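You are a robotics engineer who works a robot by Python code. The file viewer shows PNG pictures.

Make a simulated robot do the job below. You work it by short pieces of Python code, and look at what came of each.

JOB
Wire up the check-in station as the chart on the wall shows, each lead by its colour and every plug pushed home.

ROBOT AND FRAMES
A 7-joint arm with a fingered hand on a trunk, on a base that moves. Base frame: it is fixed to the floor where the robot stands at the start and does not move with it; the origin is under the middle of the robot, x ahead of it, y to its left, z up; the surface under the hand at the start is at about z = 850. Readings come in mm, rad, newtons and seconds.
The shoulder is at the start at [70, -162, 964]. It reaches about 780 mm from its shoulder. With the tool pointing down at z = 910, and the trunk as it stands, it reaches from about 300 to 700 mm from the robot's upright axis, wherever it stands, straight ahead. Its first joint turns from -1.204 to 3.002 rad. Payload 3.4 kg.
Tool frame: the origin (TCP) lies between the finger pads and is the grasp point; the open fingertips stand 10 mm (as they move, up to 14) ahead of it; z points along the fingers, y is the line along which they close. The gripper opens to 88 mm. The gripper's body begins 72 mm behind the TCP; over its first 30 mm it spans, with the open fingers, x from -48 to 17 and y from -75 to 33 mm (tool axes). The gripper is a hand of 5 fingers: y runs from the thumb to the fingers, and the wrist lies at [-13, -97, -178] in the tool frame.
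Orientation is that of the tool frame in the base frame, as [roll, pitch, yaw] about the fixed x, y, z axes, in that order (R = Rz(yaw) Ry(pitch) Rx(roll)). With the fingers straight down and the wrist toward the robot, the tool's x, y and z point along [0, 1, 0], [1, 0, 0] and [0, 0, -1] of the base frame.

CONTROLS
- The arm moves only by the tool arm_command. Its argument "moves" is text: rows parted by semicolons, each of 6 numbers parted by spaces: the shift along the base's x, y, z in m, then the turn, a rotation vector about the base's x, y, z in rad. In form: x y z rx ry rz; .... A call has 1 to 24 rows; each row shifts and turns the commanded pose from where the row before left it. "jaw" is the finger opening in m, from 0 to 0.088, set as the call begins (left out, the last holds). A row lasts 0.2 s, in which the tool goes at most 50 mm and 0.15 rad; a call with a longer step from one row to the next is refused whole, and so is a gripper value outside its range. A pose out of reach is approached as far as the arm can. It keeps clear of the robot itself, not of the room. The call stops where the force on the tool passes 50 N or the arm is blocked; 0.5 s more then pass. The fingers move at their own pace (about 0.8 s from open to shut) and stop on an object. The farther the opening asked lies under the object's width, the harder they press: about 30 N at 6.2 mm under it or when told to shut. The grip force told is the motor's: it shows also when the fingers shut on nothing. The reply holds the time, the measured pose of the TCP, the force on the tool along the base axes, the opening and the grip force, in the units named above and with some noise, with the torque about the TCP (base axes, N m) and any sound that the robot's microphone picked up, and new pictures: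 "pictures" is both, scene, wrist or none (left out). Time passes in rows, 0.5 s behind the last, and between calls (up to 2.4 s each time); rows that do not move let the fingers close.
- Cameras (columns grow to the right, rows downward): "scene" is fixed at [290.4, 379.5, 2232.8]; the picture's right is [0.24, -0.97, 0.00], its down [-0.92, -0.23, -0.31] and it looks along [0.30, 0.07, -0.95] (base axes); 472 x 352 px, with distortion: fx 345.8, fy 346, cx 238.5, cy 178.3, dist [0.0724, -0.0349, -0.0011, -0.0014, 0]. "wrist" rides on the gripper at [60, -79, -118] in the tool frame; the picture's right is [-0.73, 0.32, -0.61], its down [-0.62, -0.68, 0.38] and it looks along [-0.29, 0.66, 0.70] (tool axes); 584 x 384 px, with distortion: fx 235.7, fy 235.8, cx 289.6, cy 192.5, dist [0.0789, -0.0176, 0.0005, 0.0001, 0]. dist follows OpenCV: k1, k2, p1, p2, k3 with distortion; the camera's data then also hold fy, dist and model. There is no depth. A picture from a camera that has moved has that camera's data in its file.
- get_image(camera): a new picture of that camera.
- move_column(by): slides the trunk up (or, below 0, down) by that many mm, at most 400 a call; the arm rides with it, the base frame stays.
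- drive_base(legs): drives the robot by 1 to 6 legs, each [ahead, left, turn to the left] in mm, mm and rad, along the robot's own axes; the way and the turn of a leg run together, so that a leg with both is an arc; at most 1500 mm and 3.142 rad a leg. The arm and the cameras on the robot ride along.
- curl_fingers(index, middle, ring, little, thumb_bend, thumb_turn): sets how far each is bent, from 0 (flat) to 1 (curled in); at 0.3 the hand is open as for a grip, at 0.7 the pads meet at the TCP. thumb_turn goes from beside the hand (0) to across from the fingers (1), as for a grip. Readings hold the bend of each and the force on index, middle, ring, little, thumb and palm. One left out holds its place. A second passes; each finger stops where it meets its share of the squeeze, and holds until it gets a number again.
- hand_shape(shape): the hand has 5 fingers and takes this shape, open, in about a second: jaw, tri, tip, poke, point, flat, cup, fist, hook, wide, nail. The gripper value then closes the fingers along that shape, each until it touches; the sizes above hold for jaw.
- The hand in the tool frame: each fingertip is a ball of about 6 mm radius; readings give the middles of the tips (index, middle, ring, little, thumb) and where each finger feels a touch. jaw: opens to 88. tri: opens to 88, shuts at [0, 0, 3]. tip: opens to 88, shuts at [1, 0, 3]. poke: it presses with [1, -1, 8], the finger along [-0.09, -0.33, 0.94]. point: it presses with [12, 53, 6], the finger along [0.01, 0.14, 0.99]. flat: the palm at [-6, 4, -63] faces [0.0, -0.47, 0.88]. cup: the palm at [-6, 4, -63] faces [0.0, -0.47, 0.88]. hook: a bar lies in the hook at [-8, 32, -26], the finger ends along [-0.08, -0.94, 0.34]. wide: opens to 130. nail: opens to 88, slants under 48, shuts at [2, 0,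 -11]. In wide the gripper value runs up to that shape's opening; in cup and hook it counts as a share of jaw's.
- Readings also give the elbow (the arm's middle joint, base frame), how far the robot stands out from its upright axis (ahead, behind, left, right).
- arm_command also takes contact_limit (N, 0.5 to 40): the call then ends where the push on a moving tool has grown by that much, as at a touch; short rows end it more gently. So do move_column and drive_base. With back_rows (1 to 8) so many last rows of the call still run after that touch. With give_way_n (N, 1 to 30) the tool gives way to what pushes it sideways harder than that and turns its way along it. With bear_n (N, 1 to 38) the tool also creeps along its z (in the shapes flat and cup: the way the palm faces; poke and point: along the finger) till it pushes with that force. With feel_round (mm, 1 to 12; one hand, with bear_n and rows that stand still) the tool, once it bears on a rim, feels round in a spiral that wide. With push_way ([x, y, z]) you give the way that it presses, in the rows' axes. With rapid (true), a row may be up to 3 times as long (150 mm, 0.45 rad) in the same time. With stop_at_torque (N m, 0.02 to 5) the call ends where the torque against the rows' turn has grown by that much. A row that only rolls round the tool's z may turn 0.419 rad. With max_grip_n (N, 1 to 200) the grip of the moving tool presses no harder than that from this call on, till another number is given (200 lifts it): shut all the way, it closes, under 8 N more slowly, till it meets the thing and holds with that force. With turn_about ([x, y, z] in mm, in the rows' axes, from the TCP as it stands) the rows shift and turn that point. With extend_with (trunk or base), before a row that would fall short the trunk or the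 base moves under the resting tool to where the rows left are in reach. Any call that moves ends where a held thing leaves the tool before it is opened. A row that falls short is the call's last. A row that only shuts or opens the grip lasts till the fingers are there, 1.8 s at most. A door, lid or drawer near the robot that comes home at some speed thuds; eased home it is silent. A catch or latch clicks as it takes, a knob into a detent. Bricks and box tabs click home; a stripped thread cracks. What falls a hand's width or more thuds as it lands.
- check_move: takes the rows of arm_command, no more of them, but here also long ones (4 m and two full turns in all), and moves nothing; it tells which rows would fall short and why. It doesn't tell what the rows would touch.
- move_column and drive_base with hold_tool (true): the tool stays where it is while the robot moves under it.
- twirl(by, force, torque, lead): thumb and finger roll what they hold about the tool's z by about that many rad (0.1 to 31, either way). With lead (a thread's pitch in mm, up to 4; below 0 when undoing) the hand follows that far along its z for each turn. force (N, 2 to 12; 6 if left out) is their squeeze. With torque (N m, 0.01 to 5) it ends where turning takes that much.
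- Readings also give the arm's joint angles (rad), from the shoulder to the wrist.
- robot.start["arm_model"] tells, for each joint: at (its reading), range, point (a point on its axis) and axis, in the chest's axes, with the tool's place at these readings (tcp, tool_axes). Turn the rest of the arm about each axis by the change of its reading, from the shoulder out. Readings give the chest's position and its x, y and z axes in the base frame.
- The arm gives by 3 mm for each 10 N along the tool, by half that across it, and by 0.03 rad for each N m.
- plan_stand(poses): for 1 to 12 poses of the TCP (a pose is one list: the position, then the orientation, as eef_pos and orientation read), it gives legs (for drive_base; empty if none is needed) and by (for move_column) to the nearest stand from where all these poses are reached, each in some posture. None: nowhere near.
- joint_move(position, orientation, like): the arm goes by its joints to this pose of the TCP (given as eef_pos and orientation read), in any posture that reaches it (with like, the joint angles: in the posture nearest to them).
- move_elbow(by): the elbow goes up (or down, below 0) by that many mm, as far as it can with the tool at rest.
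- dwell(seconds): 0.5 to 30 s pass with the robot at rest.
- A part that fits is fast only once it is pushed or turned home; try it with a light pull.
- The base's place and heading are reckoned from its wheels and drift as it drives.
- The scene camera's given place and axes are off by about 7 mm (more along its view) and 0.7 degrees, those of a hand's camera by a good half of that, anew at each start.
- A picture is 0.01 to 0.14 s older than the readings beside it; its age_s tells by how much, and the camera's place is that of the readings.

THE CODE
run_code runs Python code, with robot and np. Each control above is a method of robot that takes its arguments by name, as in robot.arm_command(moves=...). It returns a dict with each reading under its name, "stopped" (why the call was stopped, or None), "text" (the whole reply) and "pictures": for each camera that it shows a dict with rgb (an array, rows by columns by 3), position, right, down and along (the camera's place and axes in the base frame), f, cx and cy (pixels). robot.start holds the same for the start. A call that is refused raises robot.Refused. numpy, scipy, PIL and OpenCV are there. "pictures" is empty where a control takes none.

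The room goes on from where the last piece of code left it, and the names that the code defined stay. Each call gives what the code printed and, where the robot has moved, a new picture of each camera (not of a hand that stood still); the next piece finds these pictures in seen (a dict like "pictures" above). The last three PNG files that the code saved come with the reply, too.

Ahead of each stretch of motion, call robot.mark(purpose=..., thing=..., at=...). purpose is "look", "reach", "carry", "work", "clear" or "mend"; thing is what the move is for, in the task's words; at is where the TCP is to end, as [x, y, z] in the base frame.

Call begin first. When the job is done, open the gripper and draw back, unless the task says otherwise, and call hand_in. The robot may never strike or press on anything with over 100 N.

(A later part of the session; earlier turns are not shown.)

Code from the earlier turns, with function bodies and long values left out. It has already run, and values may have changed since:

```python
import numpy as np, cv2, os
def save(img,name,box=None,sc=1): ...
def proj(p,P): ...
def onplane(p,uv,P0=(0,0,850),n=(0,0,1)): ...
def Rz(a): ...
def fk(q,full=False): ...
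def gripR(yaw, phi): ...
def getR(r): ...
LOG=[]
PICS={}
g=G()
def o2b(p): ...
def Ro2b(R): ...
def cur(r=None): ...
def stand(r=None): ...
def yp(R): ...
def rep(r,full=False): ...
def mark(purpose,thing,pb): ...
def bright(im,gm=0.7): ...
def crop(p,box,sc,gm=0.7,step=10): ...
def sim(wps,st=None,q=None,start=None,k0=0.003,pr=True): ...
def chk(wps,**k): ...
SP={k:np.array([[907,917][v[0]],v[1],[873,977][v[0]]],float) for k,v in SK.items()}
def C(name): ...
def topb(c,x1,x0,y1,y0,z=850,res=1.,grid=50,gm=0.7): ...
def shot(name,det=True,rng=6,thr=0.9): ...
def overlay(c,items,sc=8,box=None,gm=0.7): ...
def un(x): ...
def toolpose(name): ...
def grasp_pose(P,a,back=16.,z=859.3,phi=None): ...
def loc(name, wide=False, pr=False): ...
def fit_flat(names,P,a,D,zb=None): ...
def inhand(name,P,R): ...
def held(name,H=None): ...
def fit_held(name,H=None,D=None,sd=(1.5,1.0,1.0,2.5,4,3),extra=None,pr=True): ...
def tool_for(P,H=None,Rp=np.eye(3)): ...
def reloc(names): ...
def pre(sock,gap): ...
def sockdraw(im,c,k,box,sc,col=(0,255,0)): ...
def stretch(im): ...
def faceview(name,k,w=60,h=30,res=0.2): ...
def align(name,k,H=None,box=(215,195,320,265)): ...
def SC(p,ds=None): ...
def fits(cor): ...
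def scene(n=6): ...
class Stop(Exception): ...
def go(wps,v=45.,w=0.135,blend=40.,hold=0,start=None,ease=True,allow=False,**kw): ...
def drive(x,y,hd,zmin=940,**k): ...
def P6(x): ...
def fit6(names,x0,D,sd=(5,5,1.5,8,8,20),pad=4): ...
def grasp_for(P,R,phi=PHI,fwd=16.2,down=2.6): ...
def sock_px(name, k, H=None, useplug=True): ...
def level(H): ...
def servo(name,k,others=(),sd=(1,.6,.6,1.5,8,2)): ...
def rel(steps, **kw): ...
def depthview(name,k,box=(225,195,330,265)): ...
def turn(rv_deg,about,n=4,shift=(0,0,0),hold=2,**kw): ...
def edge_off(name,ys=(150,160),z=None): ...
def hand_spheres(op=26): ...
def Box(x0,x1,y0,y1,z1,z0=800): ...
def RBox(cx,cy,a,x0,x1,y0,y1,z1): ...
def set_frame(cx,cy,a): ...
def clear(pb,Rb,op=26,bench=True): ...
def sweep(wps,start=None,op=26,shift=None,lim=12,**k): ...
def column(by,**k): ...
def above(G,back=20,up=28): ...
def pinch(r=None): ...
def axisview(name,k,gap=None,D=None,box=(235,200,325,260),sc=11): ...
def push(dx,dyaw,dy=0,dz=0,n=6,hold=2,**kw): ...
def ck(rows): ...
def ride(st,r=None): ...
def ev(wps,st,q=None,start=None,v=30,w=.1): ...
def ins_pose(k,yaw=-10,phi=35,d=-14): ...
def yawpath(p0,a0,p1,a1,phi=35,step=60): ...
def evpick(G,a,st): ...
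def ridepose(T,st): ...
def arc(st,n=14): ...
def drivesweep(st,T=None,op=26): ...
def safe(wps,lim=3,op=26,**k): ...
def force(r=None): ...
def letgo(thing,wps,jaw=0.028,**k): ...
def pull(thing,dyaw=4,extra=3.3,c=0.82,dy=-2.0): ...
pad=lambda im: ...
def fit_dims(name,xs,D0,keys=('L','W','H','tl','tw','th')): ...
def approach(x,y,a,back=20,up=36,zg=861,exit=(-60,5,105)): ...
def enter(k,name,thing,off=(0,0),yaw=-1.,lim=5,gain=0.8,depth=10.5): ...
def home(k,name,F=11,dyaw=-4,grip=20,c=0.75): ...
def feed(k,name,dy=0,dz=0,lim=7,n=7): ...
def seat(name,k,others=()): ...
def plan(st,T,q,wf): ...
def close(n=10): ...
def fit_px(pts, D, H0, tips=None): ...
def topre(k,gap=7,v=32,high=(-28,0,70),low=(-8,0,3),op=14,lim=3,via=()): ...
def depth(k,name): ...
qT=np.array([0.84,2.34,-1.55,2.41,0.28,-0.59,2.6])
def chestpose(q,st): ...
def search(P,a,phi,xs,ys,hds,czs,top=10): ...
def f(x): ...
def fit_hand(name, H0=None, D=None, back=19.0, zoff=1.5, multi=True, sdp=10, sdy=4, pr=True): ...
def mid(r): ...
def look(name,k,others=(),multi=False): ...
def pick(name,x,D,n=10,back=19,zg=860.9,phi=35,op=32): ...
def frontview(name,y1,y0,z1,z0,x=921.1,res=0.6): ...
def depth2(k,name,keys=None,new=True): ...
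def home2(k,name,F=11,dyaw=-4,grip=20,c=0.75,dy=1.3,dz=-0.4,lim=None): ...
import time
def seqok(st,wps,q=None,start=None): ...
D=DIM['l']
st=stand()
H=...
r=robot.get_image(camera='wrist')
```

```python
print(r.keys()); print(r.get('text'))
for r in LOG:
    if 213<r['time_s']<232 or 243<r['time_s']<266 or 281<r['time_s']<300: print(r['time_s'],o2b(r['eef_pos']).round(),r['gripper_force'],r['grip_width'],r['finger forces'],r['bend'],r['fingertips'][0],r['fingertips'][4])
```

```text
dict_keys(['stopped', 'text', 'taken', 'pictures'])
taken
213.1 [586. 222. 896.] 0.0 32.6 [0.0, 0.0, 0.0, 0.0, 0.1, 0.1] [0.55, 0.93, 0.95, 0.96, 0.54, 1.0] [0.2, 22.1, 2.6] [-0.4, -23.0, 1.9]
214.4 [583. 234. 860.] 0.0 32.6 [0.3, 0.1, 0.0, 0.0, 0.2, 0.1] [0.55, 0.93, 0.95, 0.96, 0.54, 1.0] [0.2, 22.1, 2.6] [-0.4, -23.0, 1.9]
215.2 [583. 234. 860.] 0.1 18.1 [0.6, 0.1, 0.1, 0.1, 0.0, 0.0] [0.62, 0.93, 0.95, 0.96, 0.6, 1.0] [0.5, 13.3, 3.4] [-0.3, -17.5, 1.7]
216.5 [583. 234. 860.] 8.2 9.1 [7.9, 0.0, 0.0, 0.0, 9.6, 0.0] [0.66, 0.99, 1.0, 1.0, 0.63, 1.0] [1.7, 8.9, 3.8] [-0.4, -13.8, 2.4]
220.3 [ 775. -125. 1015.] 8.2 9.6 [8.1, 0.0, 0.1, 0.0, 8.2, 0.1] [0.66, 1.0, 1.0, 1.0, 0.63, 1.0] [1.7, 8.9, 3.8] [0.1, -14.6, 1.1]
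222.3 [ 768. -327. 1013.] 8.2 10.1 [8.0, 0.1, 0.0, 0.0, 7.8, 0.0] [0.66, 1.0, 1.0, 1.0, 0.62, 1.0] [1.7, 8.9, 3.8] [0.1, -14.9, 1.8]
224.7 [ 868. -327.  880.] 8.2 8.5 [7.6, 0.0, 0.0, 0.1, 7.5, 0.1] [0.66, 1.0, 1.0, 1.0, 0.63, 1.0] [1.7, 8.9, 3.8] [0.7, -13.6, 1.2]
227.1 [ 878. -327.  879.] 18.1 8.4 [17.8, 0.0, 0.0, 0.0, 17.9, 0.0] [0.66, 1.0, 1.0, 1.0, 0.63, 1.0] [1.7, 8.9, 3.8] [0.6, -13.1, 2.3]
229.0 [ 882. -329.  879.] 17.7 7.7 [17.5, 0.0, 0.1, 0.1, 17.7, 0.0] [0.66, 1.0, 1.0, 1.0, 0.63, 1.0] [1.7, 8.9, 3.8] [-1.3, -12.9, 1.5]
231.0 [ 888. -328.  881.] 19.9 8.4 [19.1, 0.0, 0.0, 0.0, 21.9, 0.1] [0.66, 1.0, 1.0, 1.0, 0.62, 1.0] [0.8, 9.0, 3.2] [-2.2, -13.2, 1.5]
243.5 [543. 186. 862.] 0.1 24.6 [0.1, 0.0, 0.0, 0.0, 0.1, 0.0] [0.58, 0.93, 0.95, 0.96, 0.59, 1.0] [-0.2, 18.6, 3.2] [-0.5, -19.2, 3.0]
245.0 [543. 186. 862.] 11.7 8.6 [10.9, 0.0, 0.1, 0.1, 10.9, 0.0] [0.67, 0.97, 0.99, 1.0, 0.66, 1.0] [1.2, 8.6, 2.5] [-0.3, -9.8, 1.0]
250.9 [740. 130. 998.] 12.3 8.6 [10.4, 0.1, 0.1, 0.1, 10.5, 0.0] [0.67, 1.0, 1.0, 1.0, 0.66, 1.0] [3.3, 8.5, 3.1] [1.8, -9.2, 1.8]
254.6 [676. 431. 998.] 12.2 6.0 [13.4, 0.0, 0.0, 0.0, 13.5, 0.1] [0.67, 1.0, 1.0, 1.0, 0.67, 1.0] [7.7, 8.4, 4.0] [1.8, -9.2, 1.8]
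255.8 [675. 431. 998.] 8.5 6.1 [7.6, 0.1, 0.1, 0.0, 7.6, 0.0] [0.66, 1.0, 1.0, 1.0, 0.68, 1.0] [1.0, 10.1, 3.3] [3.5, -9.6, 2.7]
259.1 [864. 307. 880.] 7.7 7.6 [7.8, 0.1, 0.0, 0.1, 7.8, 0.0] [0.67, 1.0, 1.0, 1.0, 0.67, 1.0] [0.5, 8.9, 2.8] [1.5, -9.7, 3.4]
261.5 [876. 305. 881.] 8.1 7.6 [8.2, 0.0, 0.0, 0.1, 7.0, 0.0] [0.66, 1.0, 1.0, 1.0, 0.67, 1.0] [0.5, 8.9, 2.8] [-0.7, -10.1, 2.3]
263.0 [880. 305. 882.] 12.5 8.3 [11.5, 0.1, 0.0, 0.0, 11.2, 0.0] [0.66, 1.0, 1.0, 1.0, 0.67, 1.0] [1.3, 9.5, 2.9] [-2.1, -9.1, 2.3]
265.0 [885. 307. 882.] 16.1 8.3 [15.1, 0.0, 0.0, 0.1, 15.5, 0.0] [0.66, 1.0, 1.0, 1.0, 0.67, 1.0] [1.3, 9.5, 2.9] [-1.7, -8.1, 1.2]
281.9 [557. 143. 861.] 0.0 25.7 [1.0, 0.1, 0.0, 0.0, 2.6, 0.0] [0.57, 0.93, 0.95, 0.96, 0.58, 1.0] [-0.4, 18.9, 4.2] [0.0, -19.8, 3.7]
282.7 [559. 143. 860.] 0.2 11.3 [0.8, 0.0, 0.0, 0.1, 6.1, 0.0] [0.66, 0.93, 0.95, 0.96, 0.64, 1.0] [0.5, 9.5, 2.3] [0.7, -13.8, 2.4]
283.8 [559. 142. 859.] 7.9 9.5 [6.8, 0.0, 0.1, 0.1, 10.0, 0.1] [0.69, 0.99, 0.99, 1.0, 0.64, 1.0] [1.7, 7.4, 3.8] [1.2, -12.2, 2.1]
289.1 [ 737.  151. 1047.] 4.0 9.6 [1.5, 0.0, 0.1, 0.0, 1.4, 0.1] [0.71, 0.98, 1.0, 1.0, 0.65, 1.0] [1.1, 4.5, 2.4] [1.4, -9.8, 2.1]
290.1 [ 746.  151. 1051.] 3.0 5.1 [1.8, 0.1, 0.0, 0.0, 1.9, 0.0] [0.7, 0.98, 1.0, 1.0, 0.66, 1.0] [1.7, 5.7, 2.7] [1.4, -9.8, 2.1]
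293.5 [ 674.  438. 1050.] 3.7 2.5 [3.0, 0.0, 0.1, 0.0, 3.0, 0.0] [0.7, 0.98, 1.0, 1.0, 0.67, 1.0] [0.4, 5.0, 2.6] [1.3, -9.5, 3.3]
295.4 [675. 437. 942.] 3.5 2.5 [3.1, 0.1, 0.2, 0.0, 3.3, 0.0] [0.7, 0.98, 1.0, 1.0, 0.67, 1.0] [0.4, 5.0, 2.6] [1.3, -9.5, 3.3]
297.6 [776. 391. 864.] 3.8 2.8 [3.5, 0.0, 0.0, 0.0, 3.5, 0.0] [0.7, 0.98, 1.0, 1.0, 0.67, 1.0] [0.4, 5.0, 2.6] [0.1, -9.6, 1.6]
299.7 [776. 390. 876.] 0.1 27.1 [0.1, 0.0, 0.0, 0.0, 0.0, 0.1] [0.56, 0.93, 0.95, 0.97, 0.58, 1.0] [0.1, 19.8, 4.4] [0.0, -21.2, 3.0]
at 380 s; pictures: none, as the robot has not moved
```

```python
r=rep(robot.dwell(seconds=0.5)); print(r['finger forces'],r['bend'],r['fingertips'][0],r['fingertips'][4])
```

```text
t 380.3 tcp [ 755.7 -349.8  923. ] yaw/tilt/roll [-24.6, 37.0, -0.1] F [ 0.  -0.4  0.6] w 14.6 gf 8.2 q [ 0.79  1.61 -1.32  1.4   0.74 -1.2   2.86] stop: None
     mean force: [-0.04, -0.23, -0.32]
     touch: [[1.7, 9.4, 3.1], -, -, -, [0.5, -6.3, 1.9]]
     stops so far: 1, the hardest at 54 N
[7.3, 0.0, 0.0, 0.0, 7.3, 0.1] [0.64, 1.0, 1.0, 1.0, 0.65, 1.0] [1.2, 11.8, 2.5] [-0.4, -11.1, 2.3]
at 380 s; pictures: scene, wrist
```

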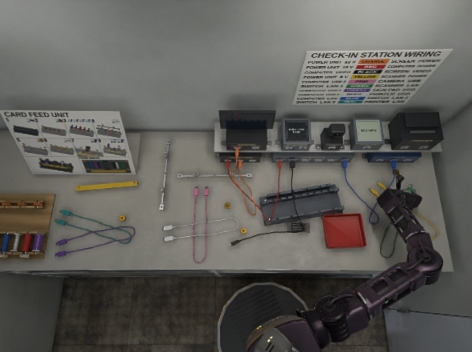

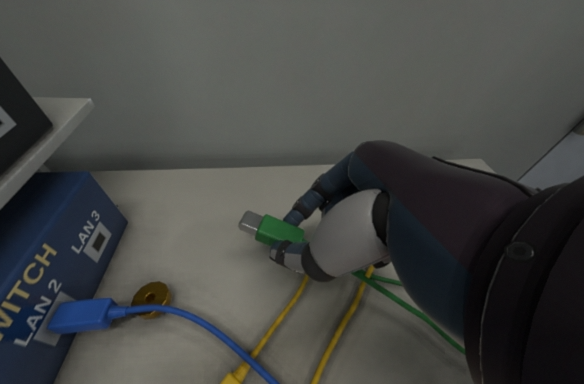

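```python
import linecache,re
r=rel([(0,0,0),(0,0,0)],jaw=0.0,max_grip_n=28)
shot('g3b',det=False); H=fit_hand('g3b',g.H); save(overlay(C('g3b'),[held('g3b',H)+(D,)]),'a.png')
for r in LOG:
    if 215<r['time_s']<232: print(r['time_s'],[float(a) for a in yp(Ro2b(getR(r)))])
```

```text
t 380.9 tcp [ 755.7 -349.8  922.9] yaw/tilt/roll [-24.6, 37.0, -0.1] F [-0.   0.3 -1. ] w 14.5 gf 12.3 q [ 0.79  1.61 -1.32  1.4   0.74 -1.2   2.86] stop: None
     mean force: [-0.11, -0.1, -0.08]
     touch: [[0.3, 8.9, 2.5], -, -, -, [0.4, -7.0, 2.0]]
     joints allow a turn about the tool's z of: [0.873, -1.92]
     stops so far: 1, the hardest at 54 N
    [10.5, 0.0, 0.1, 0.0, 10.5, 0.0] [0.5, 12.2, 3.4] [-0.4, -11.1, 2.3]
   hand: pinch in plug [-18.8  -0.4   2. ] rpy [ -1.  -14.9   3.3] line 3.4 rms 0.55
215.2 [114.1, 36.8, 0.0]
216.5 [114.2, 36.8, 0.1]
220.3 [5.4, 35.0, 0.0]
222.3 [4.7, 35.0, 0.0]
224.7 [0.9, 36.2, -0.0]
227.1 [0.9, 38.3, 0.1]
229.0 [0.9, 38.2, -0.1]
231.0 [-3.4, 38.2, -0.1]
at 381 s; pictures: scene, wrist, a.png
```

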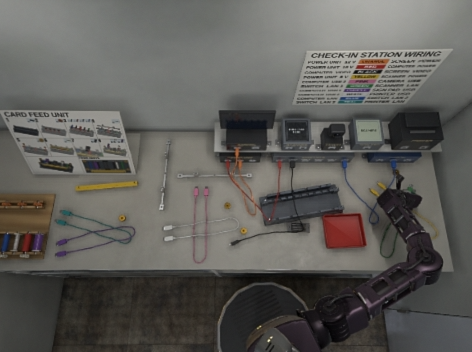

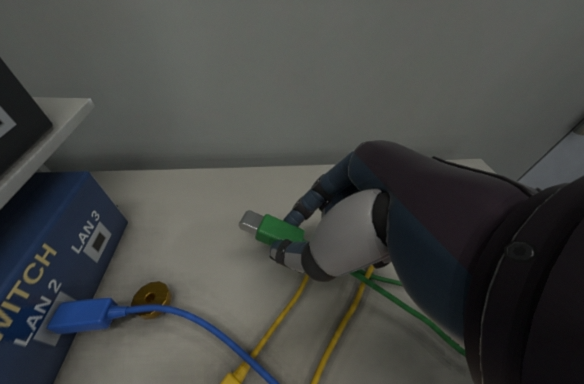

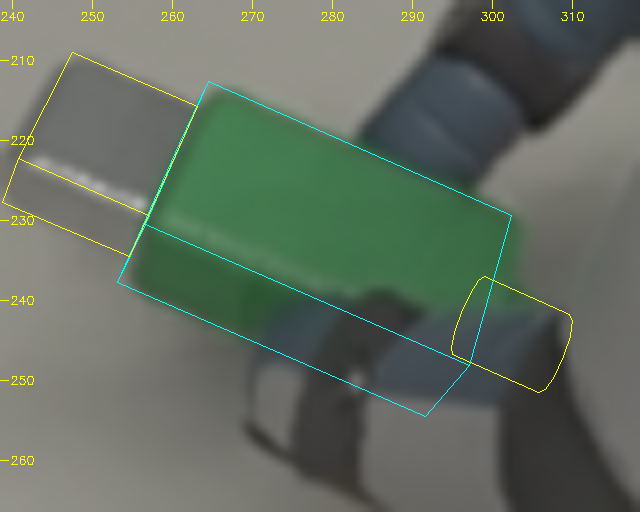

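```python
g.H=g.H0=level(H)
T=(np.array([600,-348,1110.]),gripR(-16,50))
sim([T]); safe([T],op=14)
mark('carry','green lead, first plug',SP['LAN1']+[-35,-2,5])
go([T],v=36)
column(200)
shot('g4',det=False); H=fit_hand('g4',g.H); 
c=scene(8); save(topb(c,960,460,-100,-540,res=0.6),'a.png'); save(bright(PICS['g4']['rgb']),'b.png',sc=2)
```

```text
[ 600. -348. 1110.] err 0.0 marg 0.02 [ 1.07  2.43 -1.41  2.17  0.66 -1.11  2.82] elbow [ 239. -231. 1298.] low 1184.0
   clearance: all over 12
t 383.6 tcp [ 598.5 -345.8 1109.8] yaw/tilt/roll [-16.1, 50.1, 0.3] F [-0.5  0.   0.7] w 13.0 gf 12.2 q [ 1.13  2.43 -1.4   2.19  0.67 -1.16  2.78] stop: None
     touch: [[-0.4, 8.8, 2.6], -, -, -, [0.7, -6.1, 1.4]]
     joints allow a turn about the tool's z of: [0.698, -1.396]
     stops so far: 1, the hardest at 54 N
t 386.6 tcp [ 600.6 -346.9 1309.5] yaw/tilt/roll [-16.1, 50.1, 0.3] F [ 0.9 -0.1  0.6] w 12.6 gf 12.0 q [ 1.14  2.42 -1.41  2.19  0.66 -1.17  2.78] stop: None
     touch: [[0.3, 9.3, 3.3], -, -, -, [-0.6, -7.8, 2.2]]
     stops so far: 1, the hardest at 54 N
   hand: pinch in plug [-18.7  -0.6   2.4] rpy [  0.8 -14.1   3.9] line 5.3 rms 0.63
at 388 s; pictures: scene, wrist, a.png, b.png
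```

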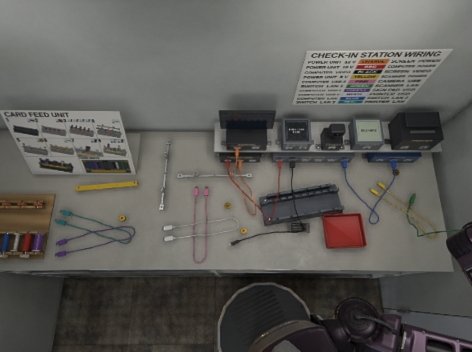

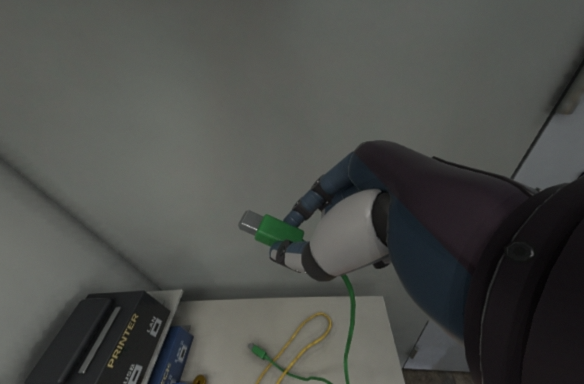

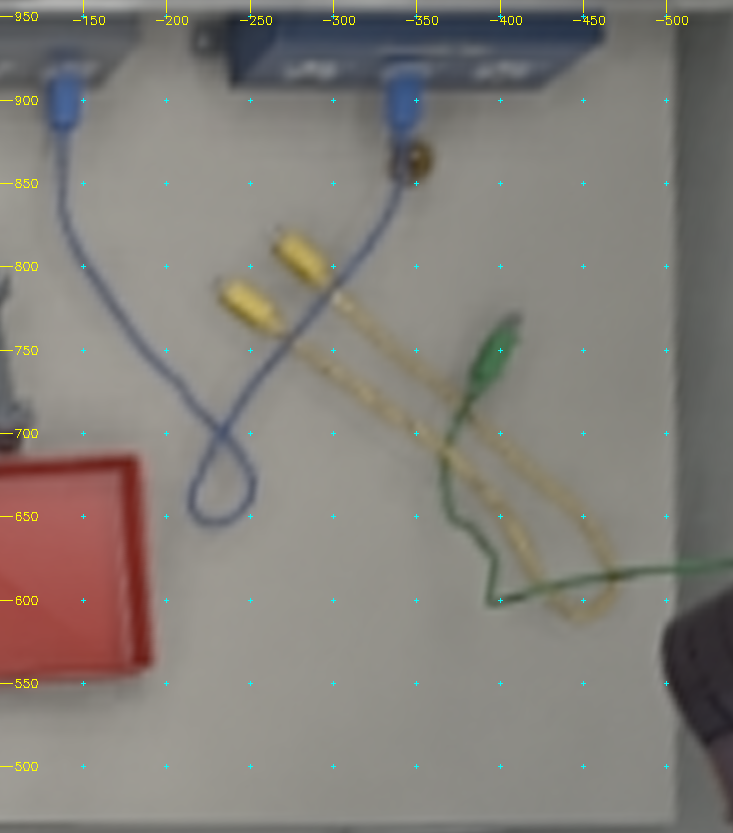

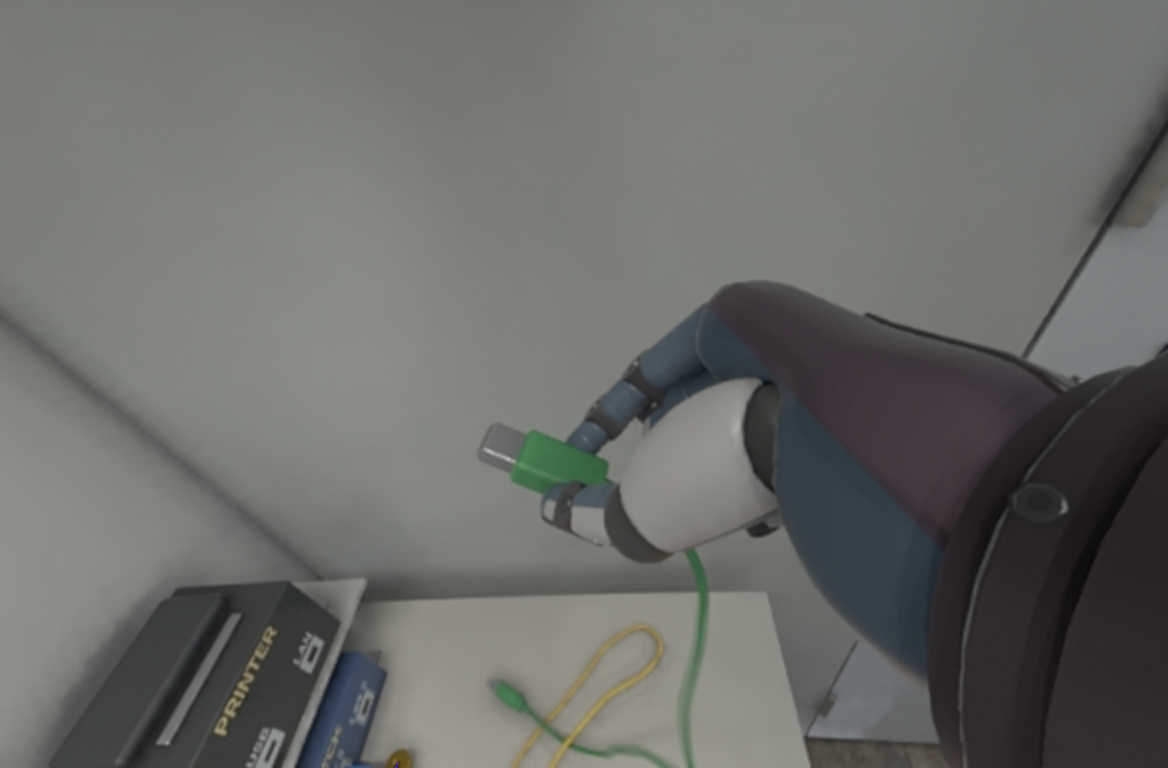

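```python
print(o2b([0,0,0]).round(),np.round(stand(),1))
st=(5,190,25.5); drivesweep(st,op=14)
mark('carry','green lead, first plug',cur()[0]+[-178,25,0])
drive(*st)
shot('g5',det=False); H=fit_hand('g5',g.H); 
c=scene(8); save(topb(c,960,400,-100,-540,res=0.6),'a.png'); save(bright(PICS['g5']['rgb']),'b.png',sc=2)
```

```text
[3. 2. 0.] [ 182.1  166.5   25.1 1392.6]
   drive: clearance (167, 'rwall', 6, [601.0, -347.0, 1310.0]) base x max 182 hand [[601.0, -347.0, 1310.0], [507.0, -333.0, 1310.0], [427.0, -321.0, 1310.0]]
t 389.8 tcp [ 425.8 -320.5 1309.6] yaw/tilt/roll [-15.8, 49.9, 0.3] F [ 0.7 -0.7 -0.2] w 12.9 gf 12.9 q [ 1.14  2.42 -1.41  2.19  0.66 -1.17  2.78] stop: None
     touch: [[0.3, 9.1, 2.7], -, -, -, [0.4, -7.7, 2.2]]
     stops so far: 1, the hardest at 54 N
   stand [1.3000e+00 1.9160e+02 2.5500e+01 1.3913e+03]
   hand: pinch in plug [-18.   -0.4   2.2] rpy [  1.9 -11.8   0.1] line 1.5 rms 0.57
at 392 s; pictures: scene, wrist, a.png, b.png
```

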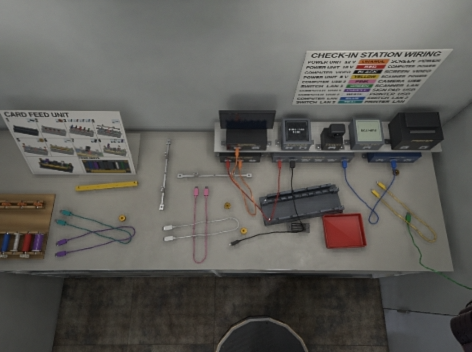

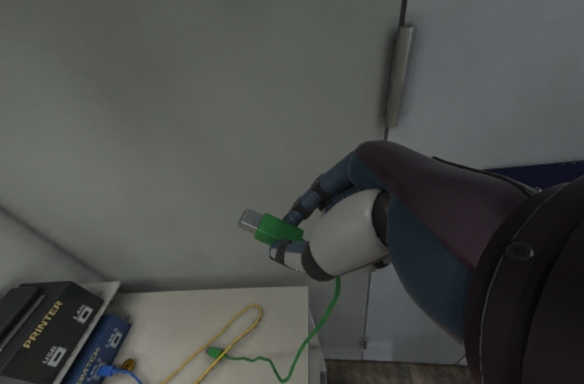

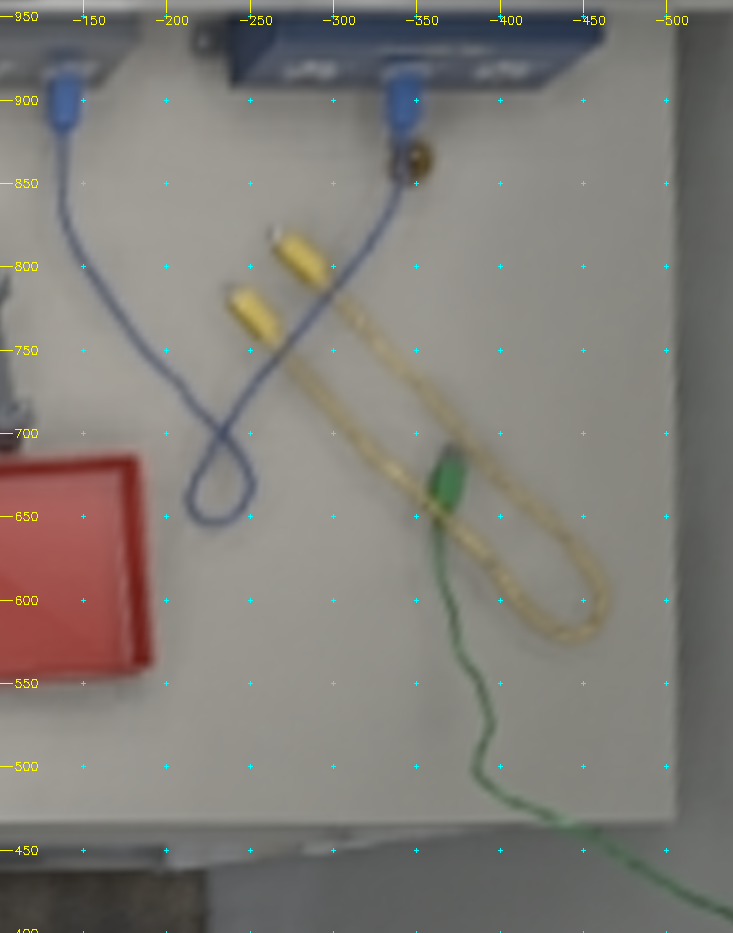

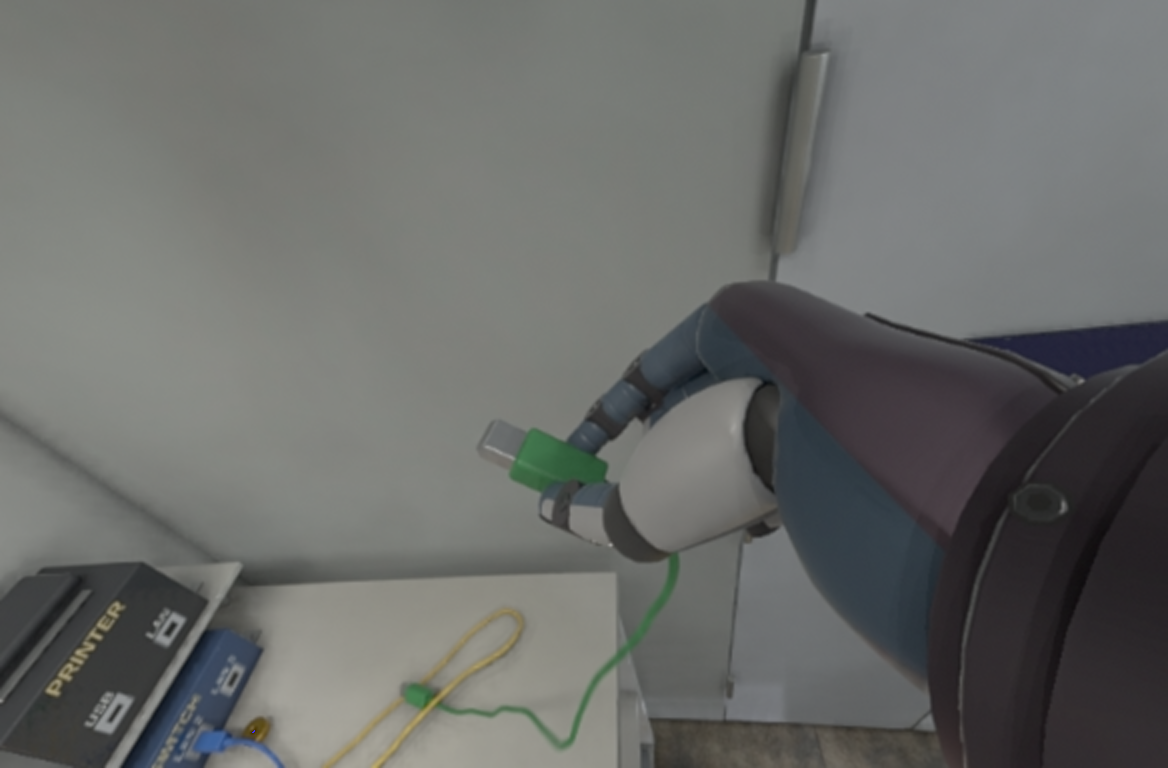

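```python
print(onplane(C('k1b_g'),np.array([[405,143],[505,155],[560,130]]),P0=(0,0,0)).round())
save(crop(PICS['g5'],(180,310,290,384),9),'a.png')
sc=scene(4); print(onplane(sc,np.array([[400,350],[236,350]]),P0=(0,0,0)).round())
```

```text
[[-1127.  1054.     0.]
 [-1410.  1777.     0.]
 [-2158.  2342.    -0.]]
[[  84. -616.    0.]
 [  72.  321.    0.]]
at 392 s; pictures: a.png
```

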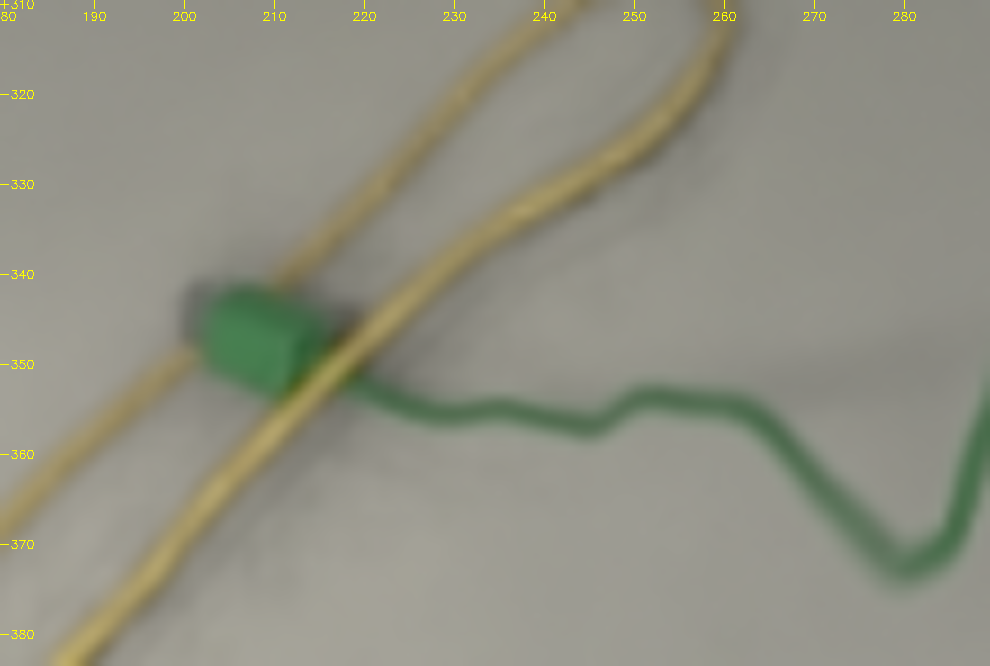

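```python
mark('carry','green lead, first plug',cur()[0]+[-90,15,0])
drive(-88,205,25.5)
shot('g6',det=False); H=fit_hand('g6',g.H); 
c=scene(8); save(topb(c,960,400,-100,-540,res=0.6),'a.png'); save(crop(PICS['g6'],(150,280,290,384),7),'b.png')
```

```text
t 393.5 tcp [ 336.9 -306.9 1310. ] yaw/tilt/roll [-15.7, 49.9, 0.3] F [-0.1  0.2 -0.2] w 13.1 gf 13.0 q [ 1.14  2.42 -1.41  2.19  0.66 -1.17  2.78] stop: None
     touch: [[1.0, 9.6, 2.9], -, -, -, [0.9, -7.0, 2.0]]
     stops so far: 1, the hardest at 54 N
   stand [ -85.8  204.2   25.3 1390.3]
   hand: pinch in plug [-18.1  -0.4   2.6] rpy [  1.5 -11.9   1.3] line 2.1 rms 0.54
at 395 s; pictures: scene, wrist, a.png, b.png
```

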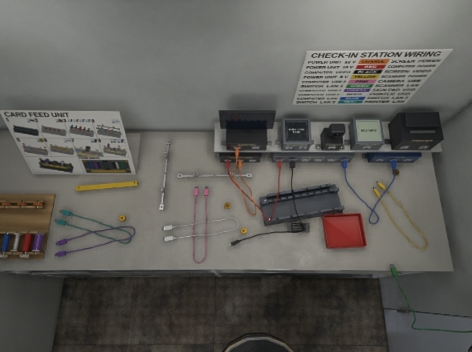

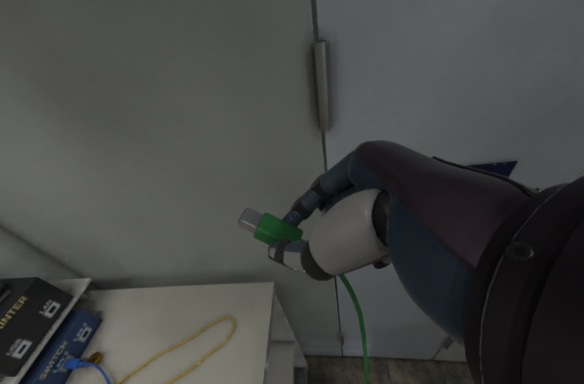

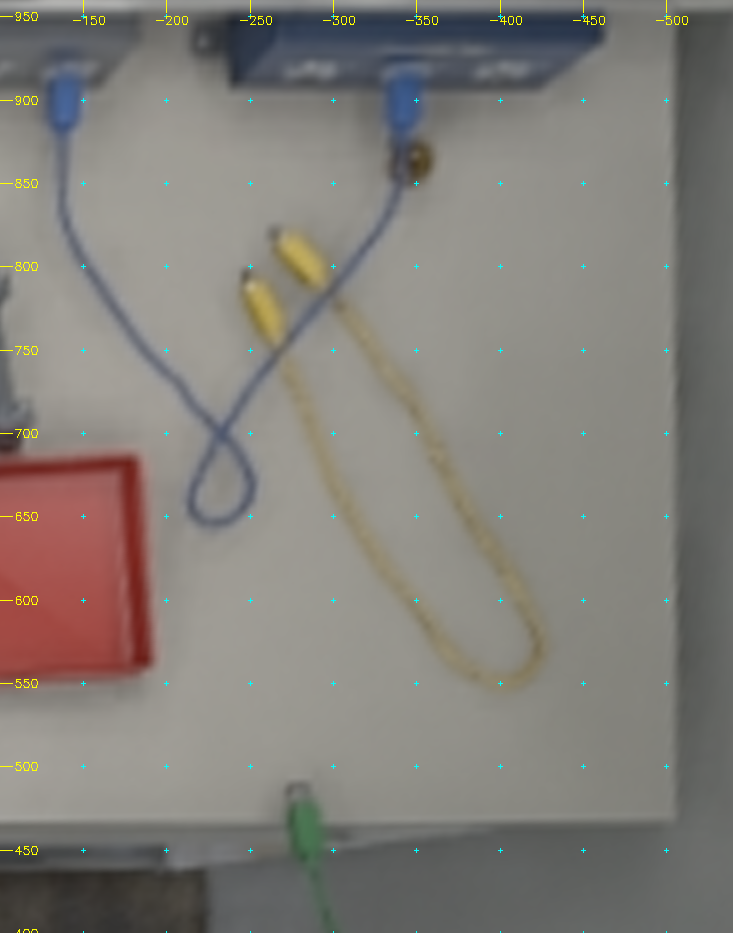

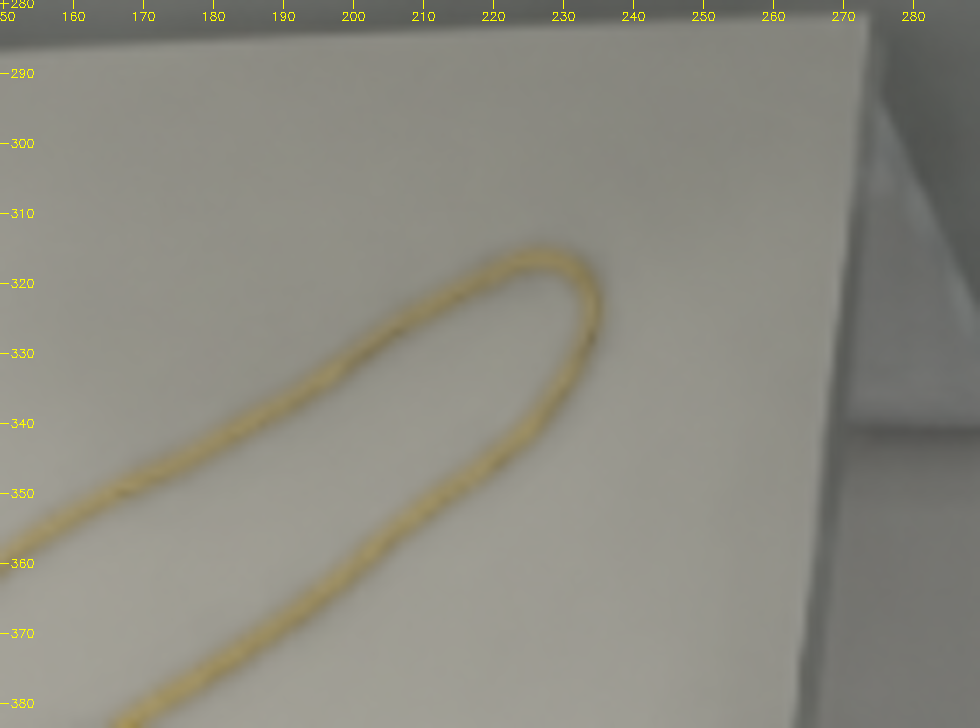

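```python
c=scene(10); save(crop(c,(370,245,472,345),9),'a.png')
print(cur()[0].round(), proj(c,[cur()[0]]).round())
for z in (850,800,760,720): print(z,onplane(c,np.array([[392.5,267.5]]),P0=(0,0,z)).round())
```

```text
[ 337. -307. 1310.] [[492. 315.]]
850 [[ 477. -281.  850.]]
800 [[ 480. -302.  800.]]
760 [[ 483. -319.  760.]]
720 [[ 486. -336.  720.]]
at 395 s; pictures: a.png
```

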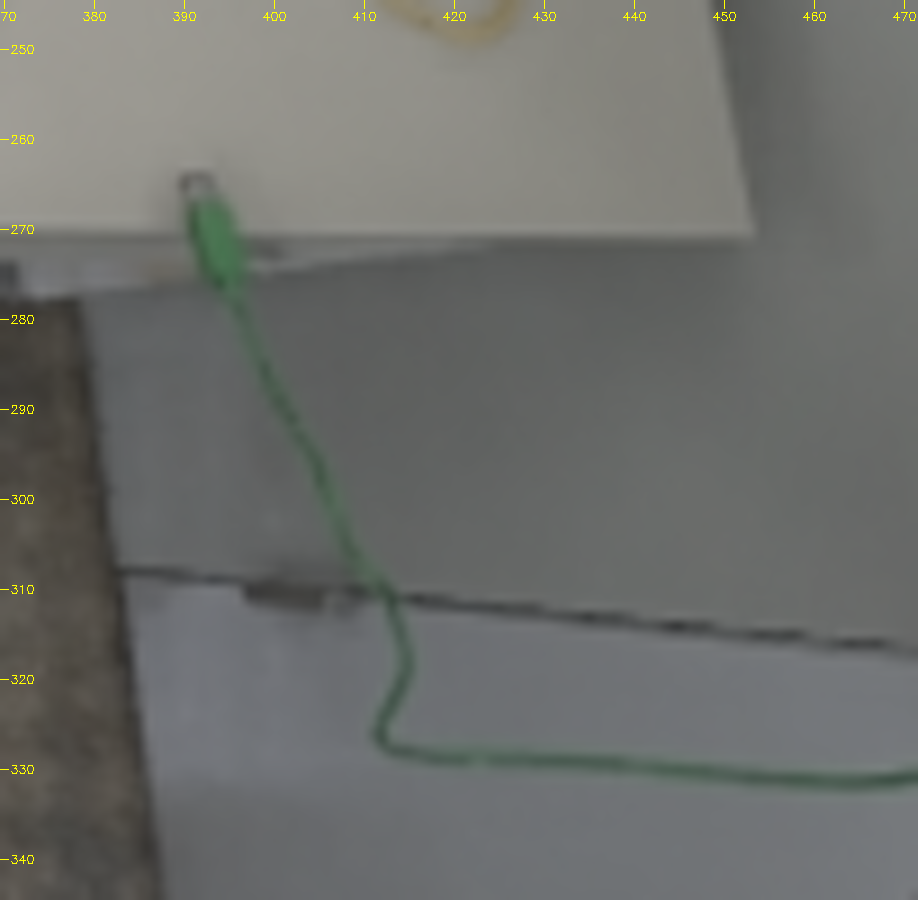

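```python
def search2(P,a,phi,xs,ys,hds,czs,top=4,pr=True):
    G=grasp_pose([P[0],P[1],0],a,19,861,phi); A=above(G,8,38); res=[]
    for x in xs:
      for y in ys:
        for hd in hds:
          for cz in czs:
            st=(x,y,hd,cz); s=chestpose(qT,st); a0=yp(s[1])[0]
            if s[0][2]<930: continue
            wps=yawpath(s[0],a0,A[0]+[0,0,50],a,phi=phi,step=40)+[A,G]; o=ev(wps,st,q=qT,start=s)
            if len(o)==len(wps) and max(k[0] for k in o)<3:
                el=np.array([fk(q,True)[2][3] for q in [qT]+[k[3] for k in o]])@Rz(np.radians(hd)).T+[x,y,cz]
                if el[:,1].min()>-460: res.append((round(float(min(min(k[1] for k in o[1:]),min(k[2] for k in o)-0.5)),2),st,o[-1][3].round(2),int(el[:,1].min())))
    res.sort(key=lambda a:-a[0])
    if pr:
        print(P,a,len(res))
        for r_ in res[:top]: print('    ',r_)
    return res
t=time.time()
for P,a in [((510,-290),180),((510,-290),150),((500,-360),110),((510,-290),210),((505,-120),270)]:
    search2(P,a,30,[60,180],[-250,-170,-90,0],[40,60,80],[1180,1280,1380])
print(time.time()-t)
```

```text
(510, -290) 180 7
     (0.16, (180, -90, 40, 1180), array([ 0.85,  1.9 , -1.83,  1.79, -0.48,  0.99,  1.51]), -456)
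     (0.11, (60, -170, 60, 1180), array([ 1.06,  1.9 , -2.08,  1.4 , -0.23,  1.16,  1.45]), -450)
     (0.07, (60, -250, 80, 1180), array([ 1.33,  2.23, -2.32,  1.43, -0.28,  1.13,  1.52]), -447)
     (0.07, (60, -90, 40, 1280), array([ 0.82,  1.32, -1.95,  0.89, -0.17,  1.3 ,  1.28]), -458)
(510, -290) 150 4
     (0.24, (60, -90, 40, 1180), array([ 0.92,  1.8 , -1.85,  1.43, -0.13,  0.98,  1.66]), -453)
     (0.11, (180, 0, 40, 1180), array([ 1.24,  2.13, -2.25,  1.51, -0.3 ,  1.1 ,  1.49]), -379)
     (0.09, (60, -90, 60, 1180), array([ 1.43,  2.21, -2.33,  1.28, -0.23,  1.16,  1.63]), -389)
     (0.0, (60, 0, 40, 1180), array([ 1.06,  1.73, -2.16,  1.02,  0.01,  1.31,  1.46]), -369)
(500, -360) 110 2
     (0.16, (60, 0, 40, 1180), array([ 1.53,  2.13, -2.35,  1.11, -0.12,  1.03,  1.86]), -383)
     (0.02, (180, 0, 40, 1280), array([ 1.87,  2.45, -2.54,  1.09, -0.42,  1.04,  1.72]), -385)
(510, -290) 210 7
     (0.12, (180, -170, 60, 1180), array([ 0.86,  1.98, -1.93,  1.93, -0.62,  0.97,  1.41]), -458)
     (0.09, (180, -90, 60, 1180), array([ 0.9 ,  2.05, -2.11,  1.77, -0.57,  1.09,  1.14]), -386)
     (0.08, (180, 0, 40, 1280), array([ 0.84,  1.53, -2.09,  1.33, -0.55,  1.14,  0.99]), -376)
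     (0.06, (180, 0, 40, 1380), array([ 0.58,  1.11, -2.25,  0.81, -0.07,  1.19,  0.67]), -379)
(505, -120) 270 27
     (0.29, (180, -250, 80, 1380), array([ 0.84,  0.98, -2.  ,  1.26, -0.82,  1.01,  1.32]), -402)
     (0.27, (180, -90, 60, 1380), array([ 0.83,  0.99, -2.03,  1.48, -1.18,  1.  ,  1.41]), -372)
     (0.25, (180, -170, 80, 1380), array([ 0.83,  1.1 , -2.16,  1.44, -0.79,  0.82,  1.23]), -334)
     (0.23, (180, 0, 60, 1380), array([ 0.79,  1.12, -2.18,  1.56, -1.17,  0.84,  1.28]), -288)
52.95764398574829
at 395 s; pictures: none, as the robot has not moved
```

```python
st=(-25,262,47); drivesweep(st,op=14)
mark('carry','green lead, first plug',[560,-50,1310])
drive(*st)
shot('g7',rng=10,thr=.85); H=fit_hand('g7',g.H); 
c=scene(8); save(topb(c,960,400,100,-540,res=0.6),'a.png')
```

```text
drive: clearance (207, 'rwall', 6, [337.0, -307.0, 1310.0]) base x max -25 hand [[337.0, -307.0, 1310.0], [467.0, -182.0, 1310.0], [557.0, -57.0, 1310.0]]
t 397.0 tcp [ 555.2  -61.6 1309.4] yaw/tilt/roll [5.6, 49.9, 0.2] F [-0.4  0.7 -1.2] w 12.8 gf 12.4 q [ 1.14  2.42 -1.41  2.19  0.66 -1.17  2.78] stop: None
     touch: [[0.9, 8.4, 2.5], -, -, -, [1.1, -7.8, 2.6]]
     stops so far: 1, the hardest at 54 N
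   stand [ -23.5  259.5   46.9 1391.6]
g7  USB1(-1.2,1.2|0.93) USB2(-1.2,1.0|0.92) USB3(-1.0,0.8|0.91) cLAN(-1.2,10.0|0.52) LAN1(-2.0,0.5|0.89) LAN2(8.5,3.5|0.33) LAN3(-2.5,0.2|0.50) scLAN(-1.5,1.0|0.96) cam(-1.2,0.8|0.98) sign(-1.5,0.2|0.98) prUSB(-1.8,0.0|0.96) prLAN(-2.2,-0.5|0.93)
   hand: pinch in plug [-19.4  -0.1   2.7] rpy [ -1.4 -19.8   3.7] line 2.1 rms 0.86
at 398 s; pictures: scene, wrist, a.png
```

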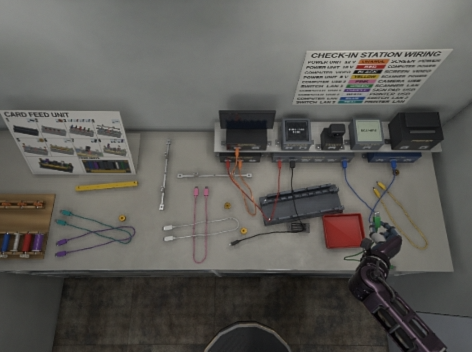

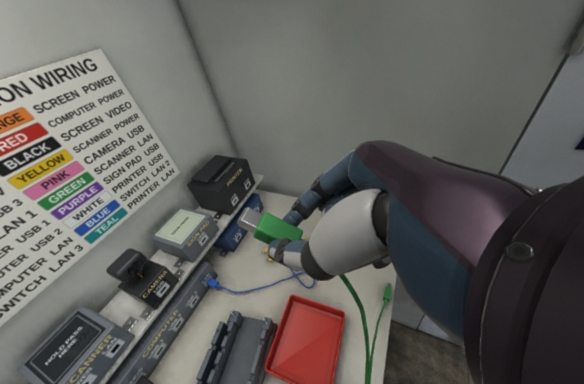

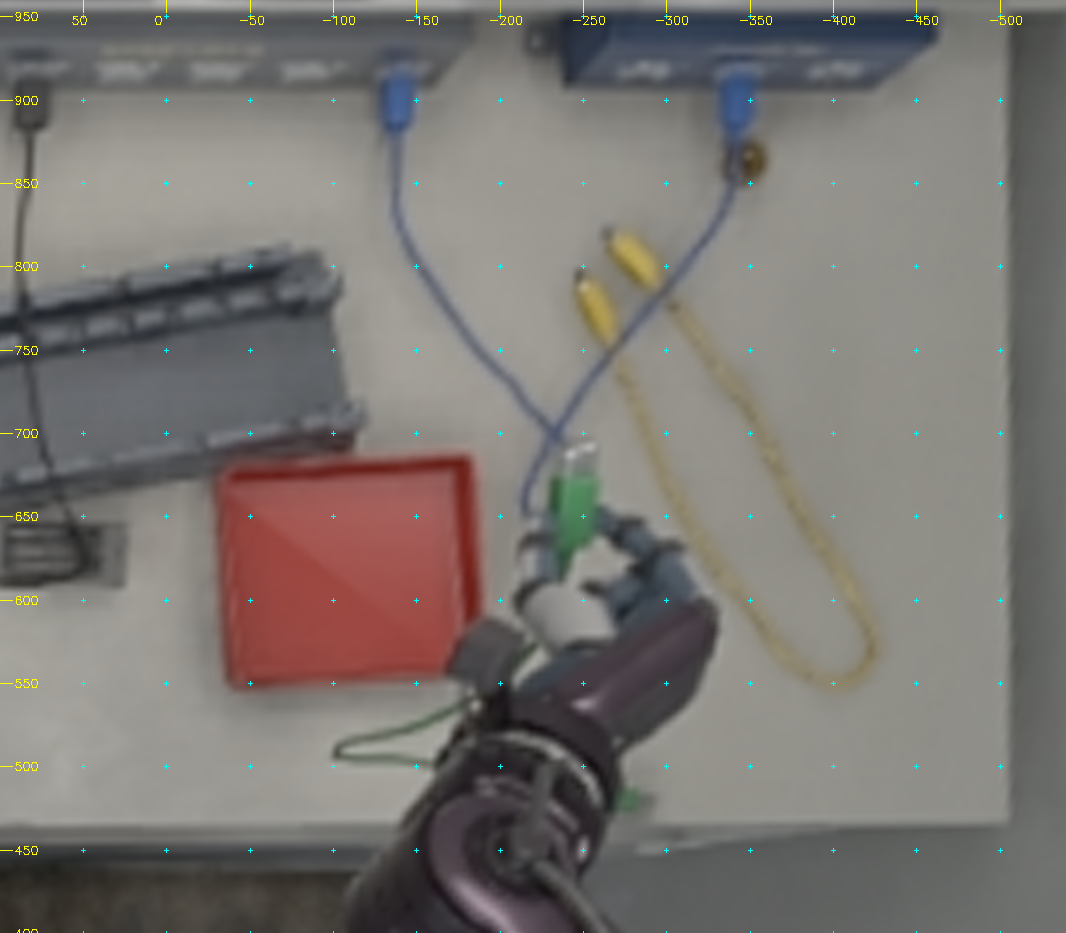

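```python
reloc(['g7'])
T=(np.array([650,15,1300.]),gripR(22,48))
sim([T]); safe([T],op=14)
go([T],v=30)
shot('g8',rng=6,thr=.85); H=fit_hand('g8',g.H); 
c=scene(8); save(topb(c,960,400,100,-540,res=0.6),'a.png'); save(np.hstack([overlay(C('g8'),[held('g8',H)+(D,)]),topb(C('g8'),700,444,0,-320,res=0.5,z=855)]),'b.png')
```

```text
odo 0.44 [2.4 0.3 0. ] rms 0.29
   [ 650.   15. 1300.] err 0.0 marg 0.15 [ 1.1   2.12 -1.31  1.93  0.71 -1.01  2.56] elbow [ 261.  -78. 1462.] low 1462.0
   clearance: all over 12
t 399.9 tcp [ 649.9   15.9 1299.9] yaw/tilt/roll [22.0, 48.1, 0.3] F [-0.1  0.  -0.5] w 13.6 gf 12.6 q [ 1.09  2.13 -1.3   1.94  0.72 -1.01  2.56] stop: None
     touch: [[1.8, 8.6, 3.5], -, -, -, [0.9, -6.5, 2.1]]
     joints allow a turn about the tool's z of: [2.269, -2.967]
     stops so far: 1, the hardest at 54 N
g8  cPOW(0.5,3.2|0.75) cVID(0.2,2.0|0.36) USB1(0.8,2.2|0.86) USB2(0.8,2.2|0.83) scPOW(0.5,1.5|0.99) scLAN(0.5,1.5|0.98) cam(0.8,1.2|0.97) sign(0.8,1.0|0.96)
   hand: pinch in plug [-19.   -0.3   2. ] rpy [ -0.8 -18.    6.1] line 2.1 rms 0.86
at 401 s; pictures: scene, wrist, a.png, b.png
```

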